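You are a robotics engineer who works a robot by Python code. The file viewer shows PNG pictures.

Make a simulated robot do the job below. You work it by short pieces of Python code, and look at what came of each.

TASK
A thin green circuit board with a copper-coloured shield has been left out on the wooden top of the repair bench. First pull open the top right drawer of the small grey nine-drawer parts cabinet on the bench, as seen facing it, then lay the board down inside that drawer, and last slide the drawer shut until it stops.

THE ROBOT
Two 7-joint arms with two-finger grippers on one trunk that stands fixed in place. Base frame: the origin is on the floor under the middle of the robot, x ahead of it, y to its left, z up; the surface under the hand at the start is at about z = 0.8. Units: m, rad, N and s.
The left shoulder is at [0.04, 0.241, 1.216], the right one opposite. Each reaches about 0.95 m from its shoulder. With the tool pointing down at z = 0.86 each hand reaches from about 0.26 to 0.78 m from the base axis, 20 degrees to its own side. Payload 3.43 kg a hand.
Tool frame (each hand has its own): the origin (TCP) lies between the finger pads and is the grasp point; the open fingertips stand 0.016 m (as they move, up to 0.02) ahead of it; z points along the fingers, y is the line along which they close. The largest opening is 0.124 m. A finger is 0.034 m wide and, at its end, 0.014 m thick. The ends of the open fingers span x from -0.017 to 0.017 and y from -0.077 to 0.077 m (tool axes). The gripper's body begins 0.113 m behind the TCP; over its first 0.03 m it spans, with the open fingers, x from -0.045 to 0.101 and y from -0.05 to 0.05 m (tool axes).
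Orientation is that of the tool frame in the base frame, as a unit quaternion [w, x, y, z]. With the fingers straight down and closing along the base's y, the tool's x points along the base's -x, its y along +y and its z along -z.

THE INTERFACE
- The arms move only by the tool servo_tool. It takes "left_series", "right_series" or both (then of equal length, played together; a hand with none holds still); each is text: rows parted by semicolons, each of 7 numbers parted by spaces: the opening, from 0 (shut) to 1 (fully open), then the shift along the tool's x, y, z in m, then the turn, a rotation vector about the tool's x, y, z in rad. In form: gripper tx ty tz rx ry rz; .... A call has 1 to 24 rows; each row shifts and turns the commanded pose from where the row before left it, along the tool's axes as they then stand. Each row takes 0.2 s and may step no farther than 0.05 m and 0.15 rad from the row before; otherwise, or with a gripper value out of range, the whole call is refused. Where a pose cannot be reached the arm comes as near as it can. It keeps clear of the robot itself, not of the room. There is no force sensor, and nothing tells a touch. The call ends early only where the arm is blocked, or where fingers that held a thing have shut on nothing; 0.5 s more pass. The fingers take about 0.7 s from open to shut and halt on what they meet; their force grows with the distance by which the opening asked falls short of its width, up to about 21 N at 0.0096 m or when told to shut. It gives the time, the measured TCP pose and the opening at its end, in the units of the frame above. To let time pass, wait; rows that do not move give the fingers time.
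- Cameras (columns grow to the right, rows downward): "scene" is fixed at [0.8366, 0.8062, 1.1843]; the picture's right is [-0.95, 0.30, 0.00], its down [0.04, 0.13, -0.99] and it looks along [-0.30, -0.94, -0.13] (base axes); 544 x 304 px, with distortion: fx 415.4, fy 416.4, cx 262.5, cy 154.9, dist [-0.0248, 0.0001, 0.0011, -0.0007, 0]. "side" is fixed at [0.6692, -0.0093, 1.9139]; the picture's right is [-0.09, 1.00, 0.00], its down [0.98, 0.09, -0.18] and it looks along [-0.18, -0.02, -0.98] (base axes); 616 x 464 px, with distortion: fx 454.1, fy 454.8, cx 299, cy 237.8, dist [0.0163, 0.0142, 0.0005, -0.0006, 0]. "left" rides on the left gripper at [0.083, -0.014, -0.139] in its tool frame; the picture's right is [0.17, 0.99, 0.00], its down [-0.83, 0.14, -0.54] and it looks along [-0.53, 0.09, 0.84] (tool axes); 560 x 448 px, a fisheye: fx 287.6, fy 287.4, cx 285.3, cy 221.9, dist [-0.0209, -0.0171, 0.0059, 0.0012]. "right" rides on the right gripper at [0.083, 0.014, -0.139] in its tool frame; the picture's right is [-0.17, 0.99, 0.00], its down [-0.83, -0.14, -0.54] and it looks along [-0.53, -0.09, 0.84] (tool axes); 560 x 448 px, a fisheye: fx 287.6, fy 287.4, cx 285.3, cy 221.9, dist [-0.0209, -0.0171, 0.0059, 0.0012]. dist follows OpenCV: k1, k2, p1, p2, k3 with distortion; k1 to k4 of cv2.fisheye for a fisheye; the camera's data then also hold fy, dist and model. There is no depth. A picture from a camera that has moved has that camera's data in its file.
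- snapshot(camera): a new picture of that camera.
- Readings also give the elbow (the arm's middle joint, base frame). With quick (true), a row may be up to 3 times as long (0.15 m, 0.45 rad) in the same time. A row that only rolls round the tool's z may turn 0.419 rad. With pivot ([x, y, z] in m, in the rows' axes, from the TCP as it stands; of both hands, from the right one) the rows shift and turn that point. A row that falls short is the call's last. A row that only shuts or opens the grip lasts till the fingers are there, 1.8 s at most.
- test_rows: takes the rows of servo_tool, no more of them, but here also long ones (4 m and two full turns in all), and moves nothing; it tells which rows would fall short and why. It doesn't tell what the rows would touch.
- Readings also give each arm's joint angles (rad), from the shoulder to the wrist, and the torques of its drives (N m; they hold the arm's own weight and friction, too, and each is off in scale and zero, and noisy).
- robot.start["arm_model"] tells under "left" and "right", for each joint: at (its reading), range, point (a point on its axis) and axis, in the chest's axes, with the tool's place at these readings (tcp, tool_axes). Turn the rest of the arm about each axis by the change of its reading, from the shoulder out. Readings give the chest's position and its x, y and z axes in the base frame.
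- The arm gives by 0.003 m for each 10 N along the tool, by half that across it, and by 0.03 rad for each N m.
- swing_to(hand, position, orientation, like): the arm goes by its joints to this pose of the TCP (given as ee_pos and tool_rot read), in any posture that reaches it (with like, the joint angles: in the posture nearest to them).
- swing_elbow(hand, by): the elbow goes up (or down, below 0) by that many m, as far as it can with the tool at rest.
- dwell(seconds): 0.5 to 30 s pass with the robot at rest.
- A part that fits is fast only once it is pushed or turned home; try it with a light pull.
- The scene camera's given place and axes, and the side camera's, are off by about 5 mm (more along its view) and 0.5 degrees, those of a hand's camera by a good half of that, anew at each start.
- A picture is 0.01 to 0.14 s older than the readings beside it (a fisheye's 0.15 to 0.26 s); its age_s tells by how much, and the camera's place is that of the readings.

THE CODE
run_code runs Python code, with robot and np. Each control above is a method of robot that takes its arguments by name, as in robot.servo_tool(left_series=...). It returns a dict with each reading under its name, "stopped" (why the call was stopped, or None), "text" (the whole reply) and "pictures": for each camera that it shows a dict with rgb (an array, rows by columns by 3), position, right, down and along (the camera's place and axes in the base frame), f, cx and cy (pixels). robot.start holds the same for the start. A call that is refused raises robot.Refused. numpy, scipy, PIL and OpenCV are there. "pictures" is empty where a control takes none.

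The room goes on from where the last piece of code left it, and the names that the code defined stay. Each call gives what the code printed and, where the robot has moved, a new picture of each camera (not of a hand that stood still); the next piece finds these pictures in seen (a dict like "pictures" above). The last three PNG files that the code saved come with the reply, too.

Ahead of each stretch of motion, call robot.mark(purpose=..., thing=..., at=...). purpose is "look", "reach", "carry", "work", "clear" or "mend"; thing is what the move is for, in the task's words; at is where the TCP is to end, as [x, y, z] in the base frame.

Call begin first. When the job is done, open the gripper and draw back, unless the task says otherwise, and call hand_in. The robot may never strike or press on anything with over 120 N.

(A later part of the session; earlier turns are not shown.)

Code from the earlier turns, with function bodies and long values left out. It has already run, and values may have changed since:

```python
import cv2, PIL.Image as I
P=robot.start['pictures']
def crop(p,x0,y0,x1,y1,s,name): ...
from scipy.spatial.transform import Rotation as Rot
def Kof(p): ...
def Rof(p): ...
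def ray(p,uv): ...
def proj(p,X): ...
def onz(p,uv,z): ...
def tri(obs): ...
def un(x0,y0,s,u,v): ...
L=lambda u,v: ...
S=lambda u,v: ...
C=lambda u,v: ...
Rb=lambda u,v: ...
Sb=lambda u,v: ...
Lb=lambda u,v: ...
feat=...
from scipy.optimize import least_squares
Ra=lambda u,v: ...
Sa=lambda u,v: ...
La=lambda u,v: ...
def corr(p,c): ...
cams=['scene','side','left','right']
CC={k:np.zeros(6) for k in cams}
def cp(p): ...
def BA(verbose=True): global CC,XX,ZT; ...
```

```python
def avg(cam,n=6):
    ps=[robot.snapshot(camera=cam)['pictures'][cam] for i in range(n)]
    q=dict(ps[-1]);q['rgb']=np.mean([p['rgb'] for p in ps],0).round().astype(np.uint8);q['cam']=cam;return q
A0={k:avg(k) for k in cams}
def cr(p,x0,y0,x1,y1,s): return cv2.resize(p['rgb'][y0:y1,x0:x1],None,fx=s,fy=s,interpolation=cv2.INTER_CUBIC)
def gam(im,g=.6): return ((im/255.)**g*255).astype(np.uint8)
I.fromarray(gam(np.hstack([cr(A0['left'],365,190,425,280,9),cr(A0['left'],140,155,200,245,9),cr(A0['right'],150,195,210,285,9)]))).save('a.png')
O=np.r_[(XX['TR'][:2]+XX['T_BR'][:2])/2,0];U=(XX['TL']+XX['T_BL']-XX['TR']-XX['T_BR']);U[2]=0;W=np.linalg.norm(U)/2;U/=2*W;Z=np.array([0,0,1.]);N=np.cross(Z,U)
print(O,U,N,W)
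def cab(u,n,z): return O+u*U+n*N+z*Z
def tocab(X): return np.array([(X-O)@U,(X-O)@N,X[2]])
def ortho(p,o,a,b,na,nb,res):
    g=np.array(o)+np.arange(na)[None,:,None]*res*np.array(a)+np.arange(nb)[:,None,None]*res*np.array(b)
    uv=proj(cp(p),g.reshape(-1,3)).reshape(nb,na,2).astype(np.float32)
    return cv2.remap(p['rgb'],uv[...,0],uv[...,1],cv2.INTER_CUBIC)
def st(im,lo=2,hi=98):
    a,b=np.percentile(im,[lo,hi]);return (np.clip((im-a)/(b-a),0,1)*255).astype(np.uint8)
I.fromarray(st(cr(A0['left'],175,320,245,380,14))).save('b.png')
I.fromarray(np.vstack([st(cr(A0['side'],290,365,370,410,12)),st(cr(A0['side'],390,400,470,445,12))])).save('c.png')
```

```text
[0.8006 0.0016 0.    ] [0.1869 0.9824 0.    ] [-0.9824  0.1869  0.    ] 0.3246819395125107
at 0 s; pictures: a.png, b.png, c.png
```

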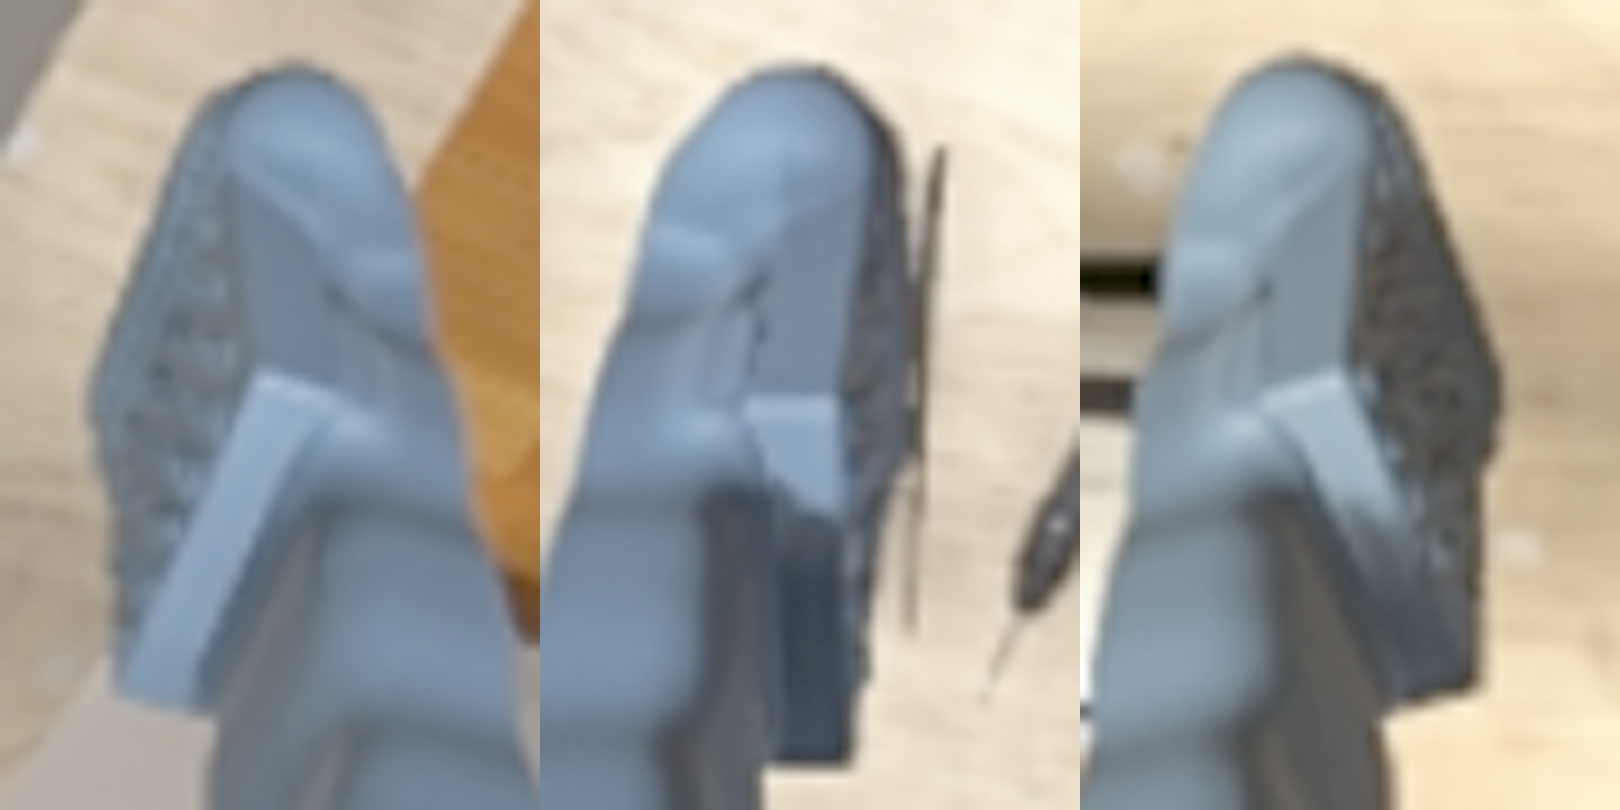

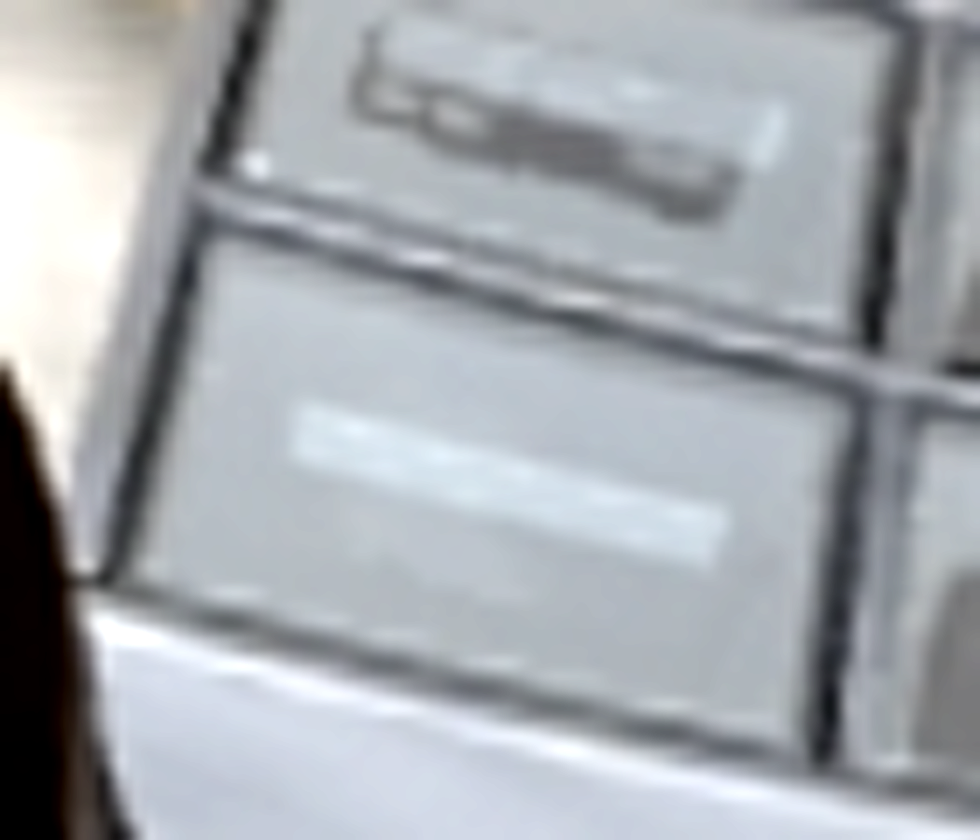

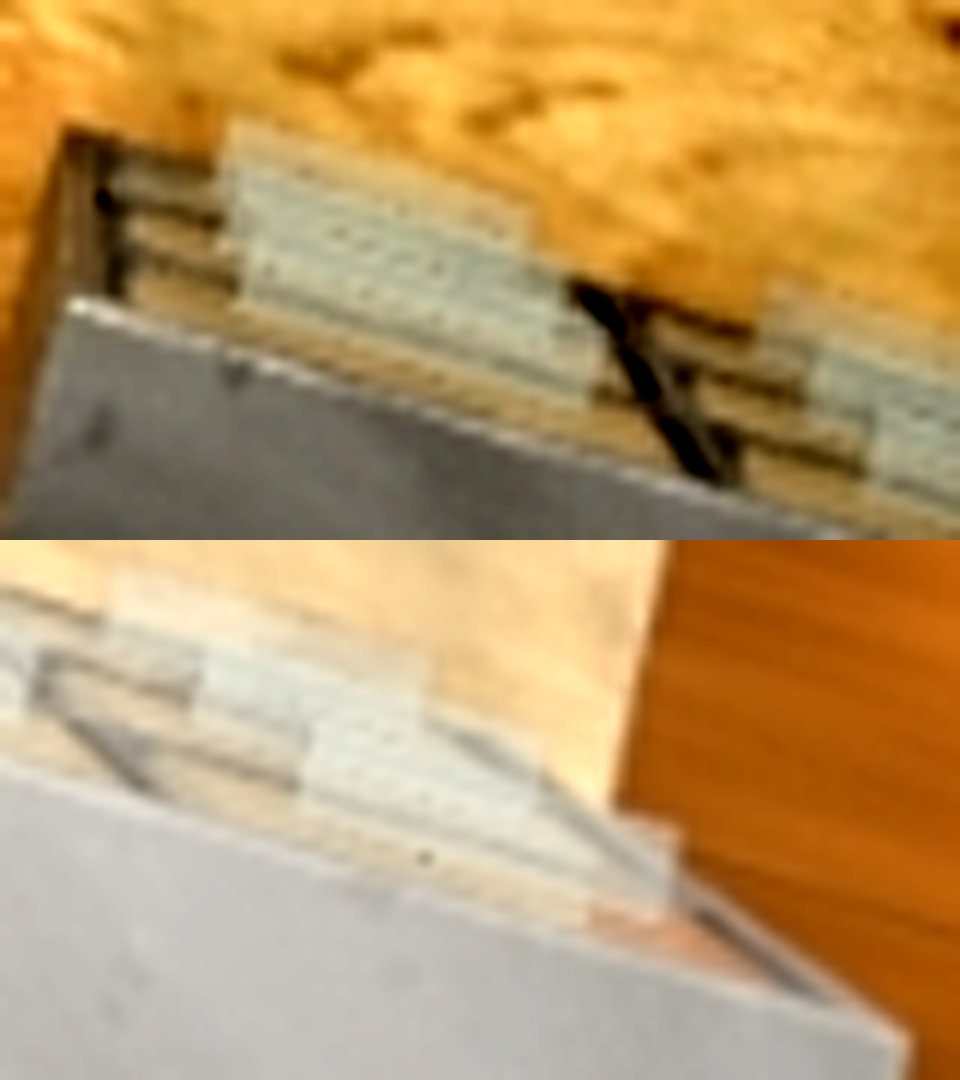

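```python
def onn(p,uv,n=0):
    o,d=ray(cp(p),uv);t=(n-(o-O)@N)/(d@N);return tocab(o+t*d)
L2=lambda u,v:un(175,320,14,u,v)
print('tab root',onn(A0['left'],L2(288,456)),onn(A0['left'],L2(716,568)))
print('tab front',onn(A0['left'],L2(305,402),.016),onn(A0['left'],L2(730,513),.016))
for q in [(205,235),(845,405),(810,750),(130,575)]: print('front corner',onn(A0['left'],L2(*q)))
for q in [(682,830-540),(665,912-540),(298,800-540)]: print('side tab',tocab(onz(cp(A0['side']),un(390,400,12,*q),.98)))
for q in [(230,118),(535,208)]: print('side tab low',tocab(onz(cp(A0['side']),un(290,365,12,*q),.84)))
AM=robot.start['arm_model'];CH=np.array(robot.start['chest position'])
def fk(h,q,pts=False):
    m=AM[h];R=np.eye(3);t=np.zeros(3);ps=[]
    for i in range(7):
        p=np.array(m['point'][i]);a=np.array(m['axis'][i]);a=a/np.linalg.norm(a);ps.append(R@p+t+CH)
        Ri=Rot.from_rotvec(a*(q[i]-m['at'][i])).as_matrix();t=R@(p-Ri@p)+t;R=R@Ri
    T=R@np.array(m['tcp'])+t+CH;RR=R@np.array(m['tool_axes']).T
    return (T,RR,np.array(ps)) if pts else (T,RR)
def ik(h,T,R,q0):
    lo,hi=np.array(AM[h]['range']).T;q0=np.clip(q0,lo+.02,hi-.02)
    def f(q):
        t,r=fk(h,q);return np.r_[(t-T),.3*Rot.from_matrix(R.T@r).as_rotvec(),.001*(q-q0)]
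    s=least_squares(f,q0,bounds=(lo+.01,hi-.01));return s.x,np.linalg.norm(s.fun[:6])
for h in AM:
    p=np.array(AM[h]['point']);print(h,np.linalg.norm(p[3]-p[1]),np.linalg.norm(p[5]-p[3]))
    q=np.array(AM[h]['at']);
    for e in [.035,.2,.4,.6]:
        q[3]=e;ps=fk(h,q,1)[2];print(e,np.linalg.norm(ps[5]-ps[1]))
im=[ortho(A0[k],[.38,-.29,.803],[0,1,0],[1,0,0],700,750,.0002) for k in ['right','side']]
I.fromarray(np.hstack(im)).save('a.png')
```

```text
tab root [0.0263 0.     0.9862] [ 0.0872 -0.      0.9864]
tab front [0.0268 0.016  0.9859] [0.086 0.016 0.986]
front corner [0.0077 0.     0.9541]
front corner [0.1022 0.     0.9541]
front corner [ 0.1034 -0.      1.0121]
front corner [ 0.0091 -0.      1.0119]
side tab [0.2996 0.0151 0.98  ]
side tab [0.2997 0.0022 0.98  ]
side tab [0.2391 0.0022 0.98  ]
side tab low [0.0261 0.0149 0.84  ]
side tab low [0.086  0.0151 0.84  ]
left 0.3676261280159505 0.3341615327951438
0.035 0.6999803498822948
0.2 0.7017480543319857
0.4 0.6975068231627243
0.6 0.6863126167119604
right 0.3675921109055525 0.3342429056838754
0.035 0.7000244947384974
0.2 0.7017958677640525
0.4 0.6975585436571872
0.6 0.6863676139560199
at 0 s; pictures: a.png
```

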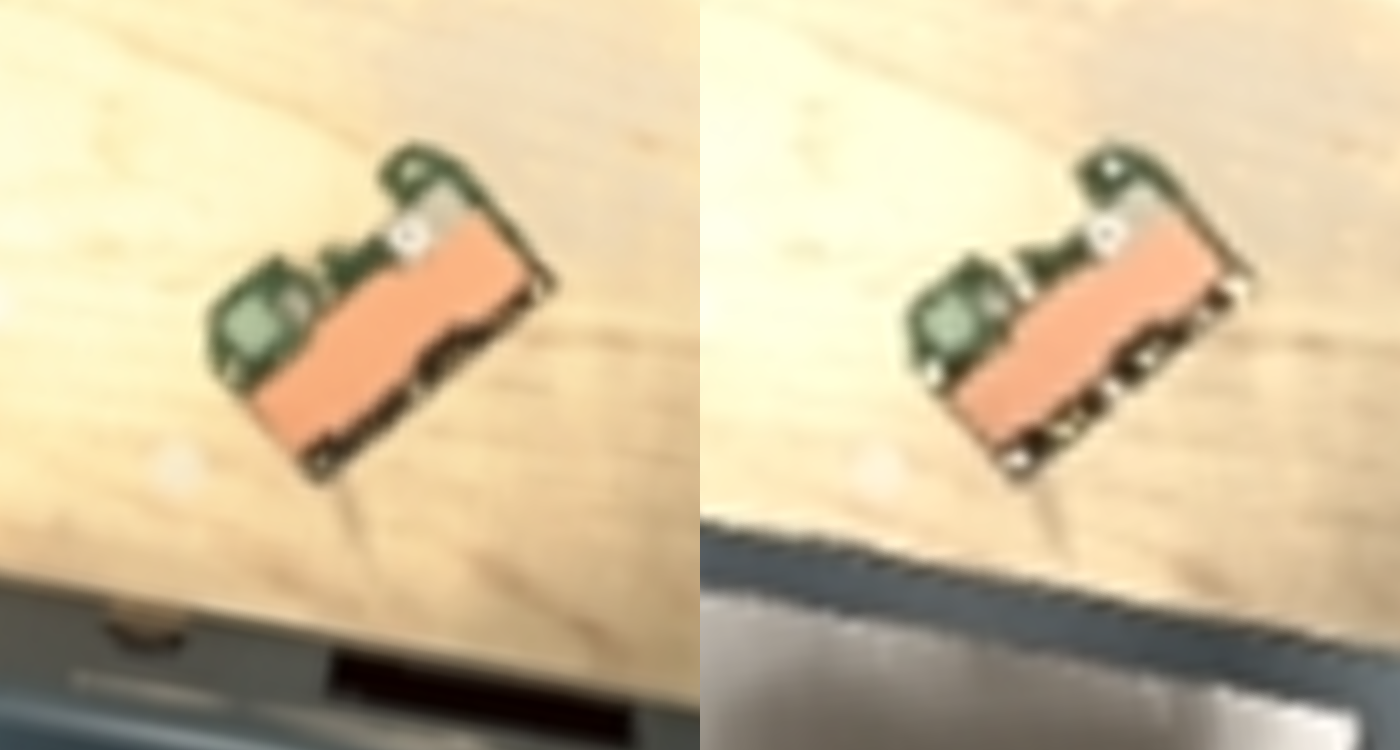

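```python
def q2R(q): return Rot.from_quat([q[1],q[2],q[3],q[0]]).as_matrix()
def R2q(R): q=Rot.from_matrix(R).as_quat();return [q[3],q[0],q[1],q[2]]
last=robot.start
CMD={h:(np.array(last[h+'_ee_pos']),q2R(last[h+'_tool_rot']),1.0) for h in AM}
def frame(z,x):
    z=np.array(z,float);z/=np.linalg.norm(z);x=np.array(x,float);x=x-z*(x@z);x/=np.linalg.norm(x);return np.array([x,np.cross(z,x),z]).T
def seg(a,b,n,via=None,ease=True):
    rv=Rot.from_matrix(a[1].T@b[1]).as_rotvec();out=[]
    for i in range(1,n+1):
        t=i/n
        if ease: t=.6*t+.4*(3*t*t-2*t**3)
        T=a[0]+(b[0]-a[0])*t if via is None else (1-t)**2*a[0]+2*t*(1-t)*np.array(via)+t*t*b[0]
        out.append((T,a[1]@Rot.from_rotvec(rv*t).as_matrix(),a[2]+(b[2]-a[2])*t))
    return out
def rows(a,path):
    s=[]
    for b in path:
        d=a[1].T@(b[0]-a[0]);r=Rot.from_matrix(a[1].T@b[1]).as_rotvec();s.append(' '.join('%.5f'%v for v in [b[2],*d,*r]));a=b
    return '; '.join(s)
for sx in (1,-1):
    R=frame(-N,sx*U);print(sx,Rot.from_matrix(CMD['left'][1].T@R).magnitude())
    path=seg(CMD['left'],(cab(.056,.07,.985),R,.3),20)
    path+=seg(path[-1],(cab(.056,.022,.985),R,.3),1)
    path+=seg(path[-1],(cab(.056,.16,.985),R,.3),3)
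    q=np.array(last['left_joint angles'])
    for i,p in enumerate(path):
        q,e=ik('left',p[0],p[1],q)
        if i in(19,20,23): print(q,e,fk('left',q,1)[2][3])
    print(robot.test_rows(left_series=rows(CMD['left'],path))['text'])
es=XX['c2']-XX['c1'];es[2]=0;es/=np.linalg.norm(es)
def tilted(back,th): th=np.radians(th);return frame(-Z*np.cos(th)-back*np.sin(th),back)
for th in (0,20):
  for th2 in (16,20,24):
    path=seg(CMD['right'],(np.array([.445,-.225,.822]),tilted(es,th),.5),8)
    path+=seg(path[-1],(cab(.054,.075,1.06),tilted(N,th2),.3),10,via=[.45,-.2,1.06])
    path+=seg(path[-1],(cab(.054,.075,.975),tilted(N,th2),.3),3)
    print(th,th2,robot.test_rows(right_series=rows(CMD['right'],path))['text'])
```

```text
1 2.209602140569157
[ 1.9851 -0.057  -2.5556  1.4924 -2.8523  1.1066 -2.6925] 0.13855597323455468 [0.3844 0.2044 1.3375]
[ 1.8742 -0.0637 -2.5556  1.2527 -2.8523  0.953  -2.71  ] 0.12585421689538884 [0.3956 0.202  1.2985]
[ 2.1629 -0.1515 -2.5556  1.8769 -2.8523  1.4273 -2.5788] 0.15326634003213924 [0.3529 0.1702 1.3935]
left hand would fall short: row 14, 15, 16, 17, 18, 19, 20, 21, 22, 23, 24 (row 14: joint 3, 5 at its end (1 is at the shoulder); short by 0.015 m and 0.087 rad; another posture of the arm reaches the last pose)
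-1 1.9881595090193827
[ 0.3257 -0.3914  0.0861  1.5882 -2.8523  0.4718 -2.4691] 0.009543531743152159 [0.1782 0.1052 0.9027]
[ 0.4664 -0.3914  0.1267  1.3935 -2.8523  0.3978 -2.4485] 0.004914165933480227 [0.2206 0.1064 0.9247]
[ 0.0749 -0.3914  0.0241  1.903  -2.8523  0.5725 -2.5004] 0.012603168042743047 [0.0965 0.1035 0.8789]
left hand would fall short: row 13, 14, 15, 16, 17, 18, 19, 20, 21, 22, 23, 24 (row 13: joint 5 at its end (1 is at the shoulder); short by 0.015 m and 0.087 rad; another posture of the arm reaches the last pose)
0 16 right hand would fall short: row 18, 19, 20 (row 18: joint 2 at its end (1 is at the shoulder); short by 0.01 m and 0.0 rad; no clear posture reaches the last pose from here; it does with the tool turned by [0.14, -0.209, 0.052] rad about the base axes)
0 20 every row is in reach
0 24 every row is in reach
20 16 right hand would fall short: row 18, 19, 20 (row 18: the arm is stretched; short by 0.01 m and 0.0 rad; no clear posture reaches the last pose from here; it does with the tool turned by [0.14, -0.209, 0.052] rad about the base axes)
20 20 every row is in reach
20 24 every row is in reach
at 0 s; pictures: scene, side
```

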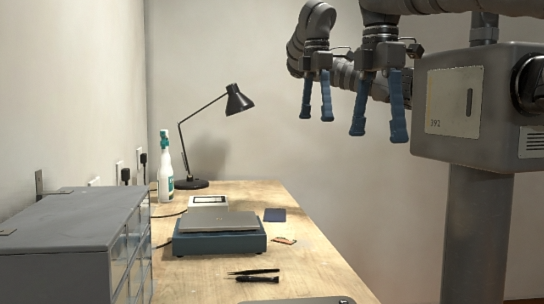

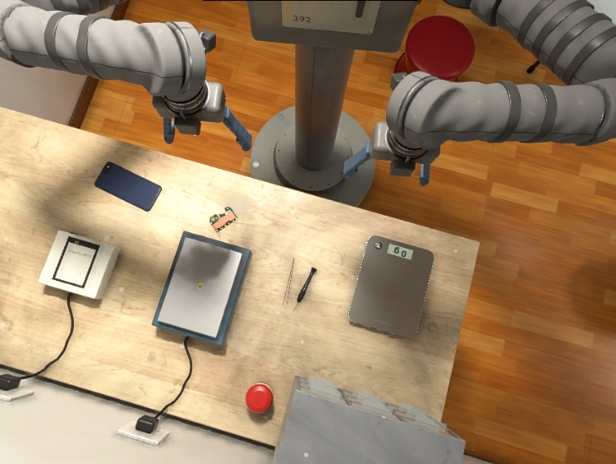

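```python
rng=np.random.default_rng(0)
q0=np.array(last['left_joint angles']);lo,hi=np.array(AM['left']['range']).T
for name,xd in (('+U',U),('-U',-U),('down',-Z),('up',Z)):
    for pit in (0,15,30,45,60):
        R=frame(-N*np.cos(np.radians(pit))-Z*np.sin(np.radians(pit)),xd)
        path=seg(CMD['left'],(cab(.056,.07,.985),R,.3),10)
        path+=seg(path[-1],(cab(.056,.022,.985),R,.3),1)
        path+=seg(path[-1],(cab(.056,.17,.985),R,.3),3)
        print(name,pit,robot.test_rows(left_series=rows(CMD['left'],path))['text'])
    R=frame(-N,xd);sol=[]
    for i in range(14):
        q,e=ik('left',cab(.056,.07,.985),R,q0+rng.normal(size=7)*[.3,.3,.3,.3,2,2,2])
        if e<1e-3: sol.append((np.linalg.norm(q-q0),q))
    for d,q in sorted(sol,key=lambda a:a[0])[:3]: print('   ',round(d,2),q.round(2),fk('left',q,1)[2][3])
```

```text
+U 0 left hand would fall short: row 7, 8, 9, 10, 11, 12, 13, 14 (row 7: joint 3, 5 at its end (1 is at the shoulder); short by 0.015 m and 0.087 rad; another posture of the arm reaches the last pose)
+U 15 left hand would fall short: row 8, 9, 10, 11, 12, 13, 14 (row 8: joint 3, 5 at its end (1 is at the shoulder); short by 0.018 m and 0.105 rad; another posture of the arm reaches the last pose)
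+U 30 left hand would fall short: row 10, 12, 13, 14 (row 10: joint 5 at its end (1 is at the shoulder); short by 0.017 m and 0.087 rad; another posture of the arm reaches the last pose)
+U 45 left hand would fall short: row 9, 10, 11, 12 (row 9: joint 3, 7 at its end (1 is at the shoulder); short by 0.027 m and 0.14 rad; another posture of the arm reaches the last pose)
+U 60 left hand would fall short: row 5, 6, 7, 8, 9, 10, 11, 12, 13, 14 (row 5: joint 7 at its end (1 is at the shoulder); short by 0.032 m and 0.157 rad; another posture of the arm reaches the last pose)
    4.35 [ 0.71  0.4  -0.98  1.61 -0.4  -0.84  0.01] [0.2782 0.3628 0.9616]
    4.44 [ 1.36  0.48 -1.93  1.61  2.31  1.28 -2.99] [0.3695 0.3841 1.1335]
    4.44 [ 1.41  0.46 -2.    1.61  2.32  1.3  -2.95] [0.3742 0.3793 1.1458]
-U 0 left hand would fall short: row 7, 8, 9, 10, 11, 12, 13, 14 (row 7: joint 5 at its end (1 is at the shoulder); short by 0.037 m and 0.209 rad; another posture of the arm reaches the last pose)
-U 15 left hand would fall short: row 8, 9, 10, 11, 12, 13, 14 (row 8: joint 5 at its end (1 is at the shoulder); short by 0.04 m and 0.192 rad; another posture of the arm reaches the last pose)
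-U 30 left hand would fall short: row 10, 12, 13, 14 (row 10: joint 5 at its end (1 is at the shoulder); short by 0.024 m and 0.105 rad; another posture of the arm reaches the last pose)
-U 45 every row is in reach
-U 60 every row is in reach
    3.67 [ 0.79  0.45 -1.11  1.61 -0.38 -0.91 -2.99] [0.2927 0.3763 0.9834]
    3.67 [ 0.79  0.45 -1.11  1.61 -0.38 -0.91 -2.99] [0.2927 0.3763 0.9834]
    3.68 [ 0.87  0.48 -1.23  1.61 -0.35 -0.97 -2.87] [0.306  0.3857 1.005 ]
down 0 left hand would fall short: row 7, 8, 9, 10, 11, 12, 13, 14 (row 7: joint 3, 5 at its end (1 is at the shoulder); short by 0.043 m and 0.192 rad; another posture of the arm reaches the last pose)
down 15 left hand would fall short: row 8, 9, 10, 11, 12, 13, 14 (row 8: joint 3, 5 at its end (1 is at the shoulder); short by 0.03 m and 0.122 rad; another posture of the arm reaches the last pose)
down 30 left hand would fall short: row 10, 12, 13, 14 (row 10: joint 5 at its end (1 is at the shoulder); short by 0.016 m and 0.052 rad; another posture of the arm reaches the last pose)
down 45 every row is in reach
down 60 every row is in reach
    4.51 [ 1.35  0.48 -1.92  1.61  2.31  1.27 -1.43] [0.3686 0.3849 1.1314]
    5.0 [ 0.47  0.18 -0.57  1.61 -0.37 -0.62  1.02] [0.2287 0.2898 0.9026]
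up 0 left hand would fall short: row 9, 10, 11, 12, 13, 14 (row 9: the arm would meet the robot's body; short by 0.008 m and 0.07 rad; another posture of the arm reaches the last pose)
up 15 left hand would fall short: row 8, 9, 10, 11, 12, 13, 14 (row 8: joint 5 at its end (1 is at the shoulder); short by 0.017 m and 0.122 rad; another posture of the arm reaches the last pose)
up 30 left hand would fall short: row 9, 10, 11, 12, 13, 14 (row 9: joint 5 at its end (1 is at the shoulder); short by 0.008 m and 0.07 rad; another posture of the arm reaches the last pose)
up 45 every row is in reach
up 60 every row is in reach
    3.63 [ 0.51  0.23 -0.65  1.61 -0.39 -0.66 -1.98] [0.2387 0.3085 0.9123]
    3.63 [ 0.5   0.21 -0.62  1.61 -0.38 -0.64 -2.04] [0.2347 0.3013 0.9083]
    3.73 [ 0.39  0.01 -0.37  1.61 -0.23 -0.51 -2.53] [0.2061 0.2363 0.8866]
at 0 s; pictures: scene, side
```

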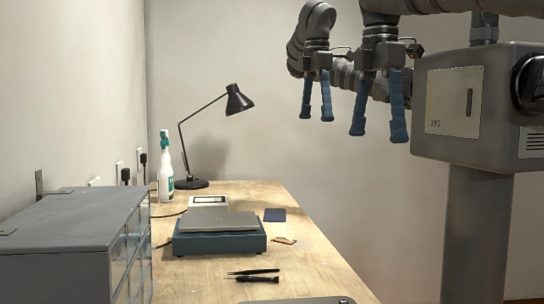

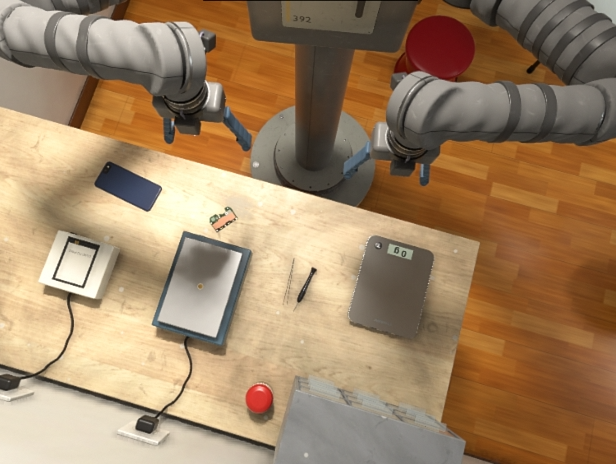

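```python
def pose(h,r=None):
    r=r or last;return np.array(r[h+'_ee_pos']),q2R(r[h+'_tool_rot'])
def toolx(p,h,uv,x,r=None):
    T,R=pose(h,r);o,d=ray(cp(p),uv);o=R.T@(o-T);d=R.T@d;return o+d*(x-o[0])/d[0]
for x in (.014,.017,.02): print(toolx(A0['right'],'right',(160,385),x),toolx(A0['right'],'right',(430,363),x))
print('sphere',toolx(A0['left'],'left',un(365,190,9,300,135),.010),toolx(A0['left'],'left',un(140,155,9,800-540,138),.010))
for x in (.012,.013,.014):print('pad top',toolx(A0['left'],'left',un(365,190,9,258,372),x),toolx(A0['left'],'left',un(365,190,9,118,692),-x))
for pit in (33,36,38,40):
    R=frame(-N*np.cos(np.radians(pit))-Z*np.sin(np.radians(pit)),-Z)
    G=cab(.056,.009,.985)-R@[-.010,0,.013]
    path=seg(CMD['left'],(G+.04*N+.008*Z,R,.68),10)
    path+=seg(path[-1],(G,R,.68),1)
    path+=seg(path[-1],(G+.15*N,R,.3),3)
    path+=seg(path[-1],(G+.17*N+.15*U,R,.3),3)
    print(pit,tocab(G),robot.test_rows(left_series=rows(CMD['left'],path))['text'])
```

```text
[ 0.014  -0.0384 -0.1084] [ 0.014   0.0391 -0.1078]
[ 0.017  -0.0363 -0.1098] [ 0.017   0.0379 -0.1092]
[ 0.02   -0.0342 -0.1111] [ 0.02    0.0368 -0.1106]
sphere [0.01   0.074  0.0164] [ 0.01   -0.0746  0.0172]
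pad top [ 0.012   0.0563 -0.0211] [-0.012   0.0557 -0.0224]
pad top [ 0.013   0.0553 -0.0227] [-0.013   0.0564 -0.0212]
pad top [ 0.014   0.0544 -0.0244] [-0.014   0.0571 -0.0199]
33 [0.056  0.0253 0.9837] left hand would fall short: row 13, 14, 15, 16, 17 (row 13: joint 5 at its end (1 is at the shoulder); short by 0.044 m and 0.0 rad; another posture of the arm reaches the last pose)
36 [0.056  0.0254 0.9846] left hand would fall short: row 14, 15, 16, 17 (row 14: joint 5 at its end (1 is at the shoulder); short by 0.037 m and 0.0 rad; another posture of the arm reaches the last pose)
38 [0.056  0.0254 0.9851] left hand would fall short: row 15, 16, 17 (row 15: joint 5 at its end (1 is at the shoulder); short by 0.041 m and 0.0 rad; another posture of the arm reaches the last pose)
40 [0.056  0.0254 0.9857] every row is in reach
at 0 s; pictures: scene, side
```

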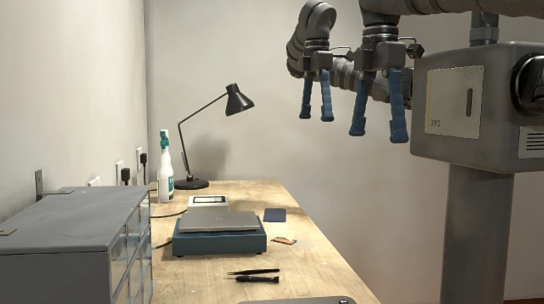

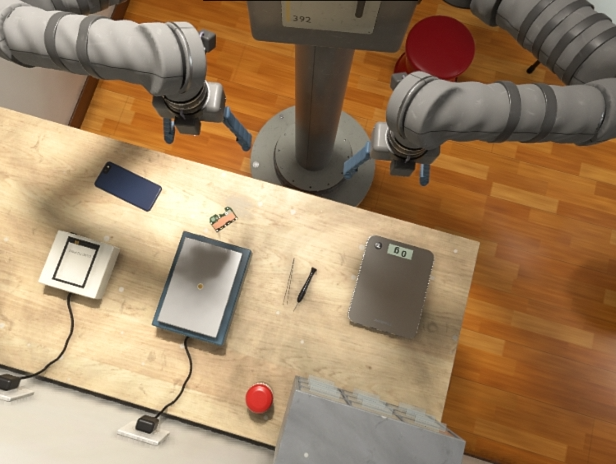

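```python
def go(**paths):
    global last
    n=len(next(iter(paths.values())))
    r=robot.servo_tool(**{h+'_series':rows(CMD[h],p) for h,p in paths.items()})
    for h,p in paths.items(): CMD[h]=p[-1]
    last=r;print('stopped:',r['stopped'])
    for h in paths:
        T,R=pose(h);print(h,T,'cab',tocab(T),'err',T-CMD[h][0],Rot.from_matrix(CMD[h][1].T@R).as_rotvec(),'w',r[h+'_grip_width'],'\n q',r[h+'_joint angles'],'\n tau',r[h+'_joint torques'])
    if r['stopped']: print(r['text'])
    return r
pit=np.radians(41);RL=frame(-N*np.cos(pit)-Z*np.sin(pit),-Z)
G=cab(.056,.007,.985)-RL@[-.012,0,.015]
pre=G+.035*N+.004*Z
robot.mark(purpose='reach',thing='top right drawer',at=pre.tolist())
r=go(left=seg(CMD['left'],(pre,RL,.66),12))
print(r['text'])
```

```text
stopped: None
left [0.748  0.0688 0.9899] cab [0.0562 0.0643 0.9899] err [-0.003   0.0007  0.0001] [-0.0004  0.0001  0.0036] w 0.0815 
 q [1.471, 0.464, -1.604, 1.525, -2.738, 1.185, -2.334] 
 tau [24.23, 0.88, 9.65, 1.47, -0.84, -0.64, 0.19]
time: 3.0
left_ee_pos: [0.748, 0.0688, 0.9899]
left_tool_rot: [0.413, 0.087, 0.906, -0.038]
left_grip_width: 0.0815
left_joint angles: [1.471, 0.464, -1.604, 1.525, -2.738, 1.185, -2.334]
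left_joint torques: [24.23, 0.88, 9.65, 1.47, -0.84, -0.64, 0.19]
left_elbow: [0.3793, 0.3754, 1.1812]
right_ee_pos: [0.3666, -0.1958, 1.142]
right_tool_rot: [0.0, 0.002, 1.0, 0.002]
right_grip_width: 0.124
right_joint angles: [1.897, 0.895, -1.384, 2.208, -1.939, 2.244, -2.564]
right_joint torques: [16.97, -2.75, 9.3, -2.68, 0.03, -0.15, 0.02]
right_elbow: [0.2756, -0.5091, 1.3011]
left joints allow a turn about the tool's z of: [1.571, -5.411]
chest position: [-0.0, 0.0013, 1.2145]
chest axes: [[1.0, 0.0, 0.0], [0.0, 1.0, 0.0], [0.0, 0.0, 1.0]]
at 3 s; pictures: scene, left, side
```

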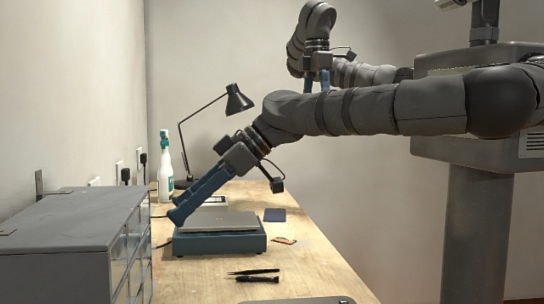

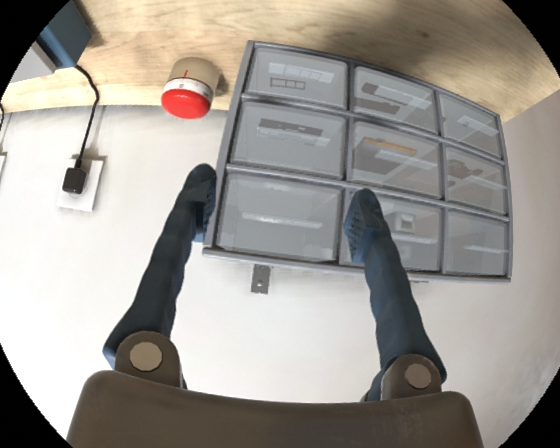

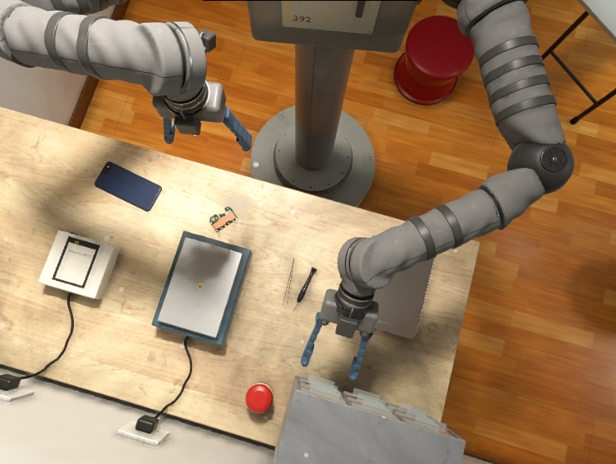

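```python
A1={k:avg(k,4) for k in ['left','scene','side']};r1=robot.snapshot(camera='left');print(r1['text'])
def ov(p,box,s,pts,stretch=False,g=1):
    im=cr(p,*box,s).copy()
    if stretch: im=st(im)
    if g!=1: im=gam(im,g)
    if len(pts):
      for u,v in proj(cp(p),pts): cv2.circle(im,(int(round((u-box[0]+.5)*s-.5)),int(round((v-box[1]+.5)*s-.5))),3,(255,0,0),-1)
    return im
def tipyz(w):
    a=np.radians(15.8)-(.124-w)/2/.1105;return .0375+.1245*np.sin(a),-.1095+.1245*np.cos(a)
def tips(h,r=None):
    r=r or last;T,R=pose(h,r);y,z=tipyz(r[h+'_grip_width']);return [T+R@[x,s*y,z] for s in(-1,1) for x in(-.012,.012)]
pts=[cab(u,n,.985) for u in(.026,.086) for n in(0,.0145)]+[XX[k] for k in('TR','TL','T_BR','T_BL')]+tips('left')
I.fromarray(ov(A1['left'],(170,30,520,300),4,pts,True)).save('a.png')
I.fromarray(ov(A1['scene'],(120,175,210,245),12,pts)).save('b.png')
I.fromarray(ov(A1['side'],(285,335,375,405),12,pts)).save('c.png')
```

```text
taken
at 3 s; pictures: a.png, b.png, c.png
```

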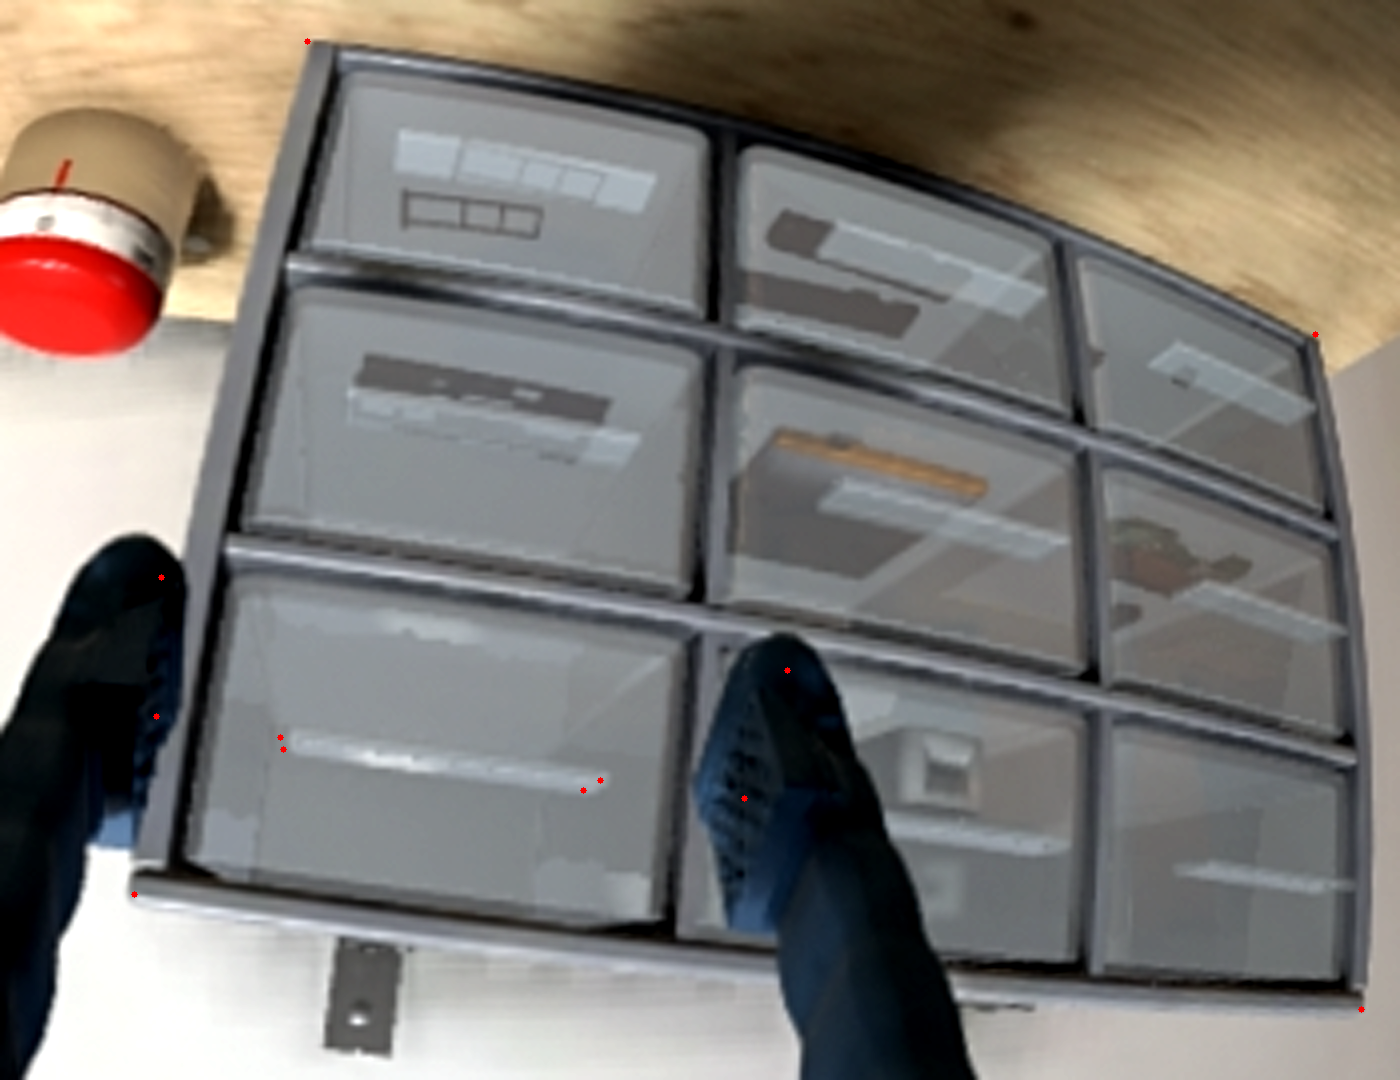

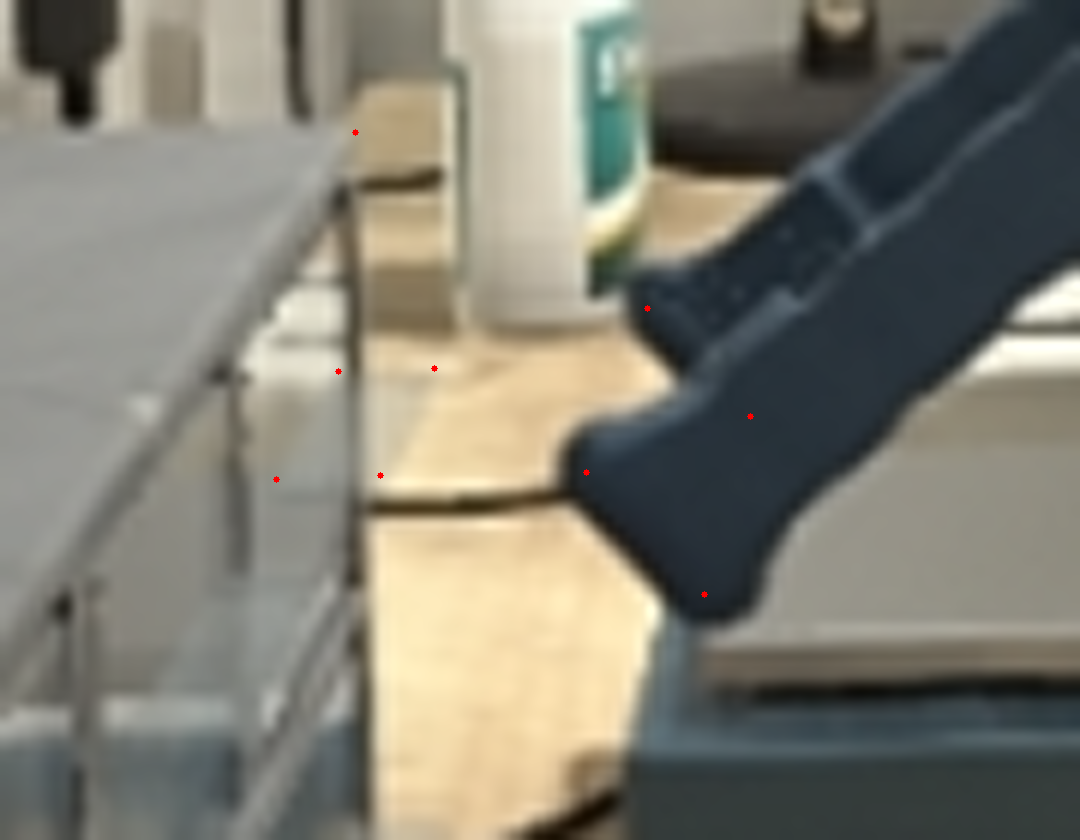

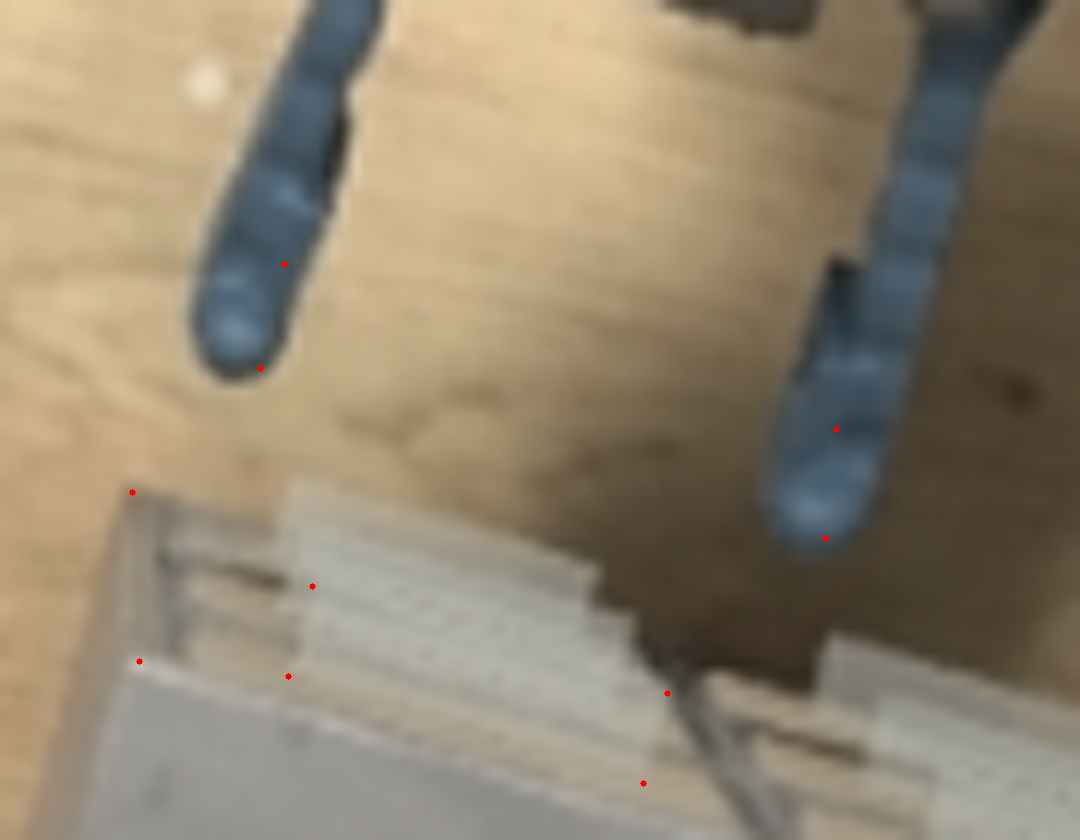

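```python
I.fromarray(gam(np.vstack([np.hstack([cr(A0['left'],120,325,170,375,10),cr(A0['left'],393,350,443,400,10)]),np.hstack([cr(A0['right'],135,360,185,410,10),cr(A0['right'],405,338,455,388,10)])]),.5)).save('a.png')
I.fromarray(gam(np.hstack([cr(A0['right'],380,160,440,250,9),cr(A1['left'],170,155,230,245,9),cr(A1['left'],335,180,395,270,9)]),.55)).save('b.png')
I.fromarray(st(cr(A1['left'],195,150,355,275,8))).save('c.png')
```

```text
at 3 s; pictures: a.png, b.png, c.png
```

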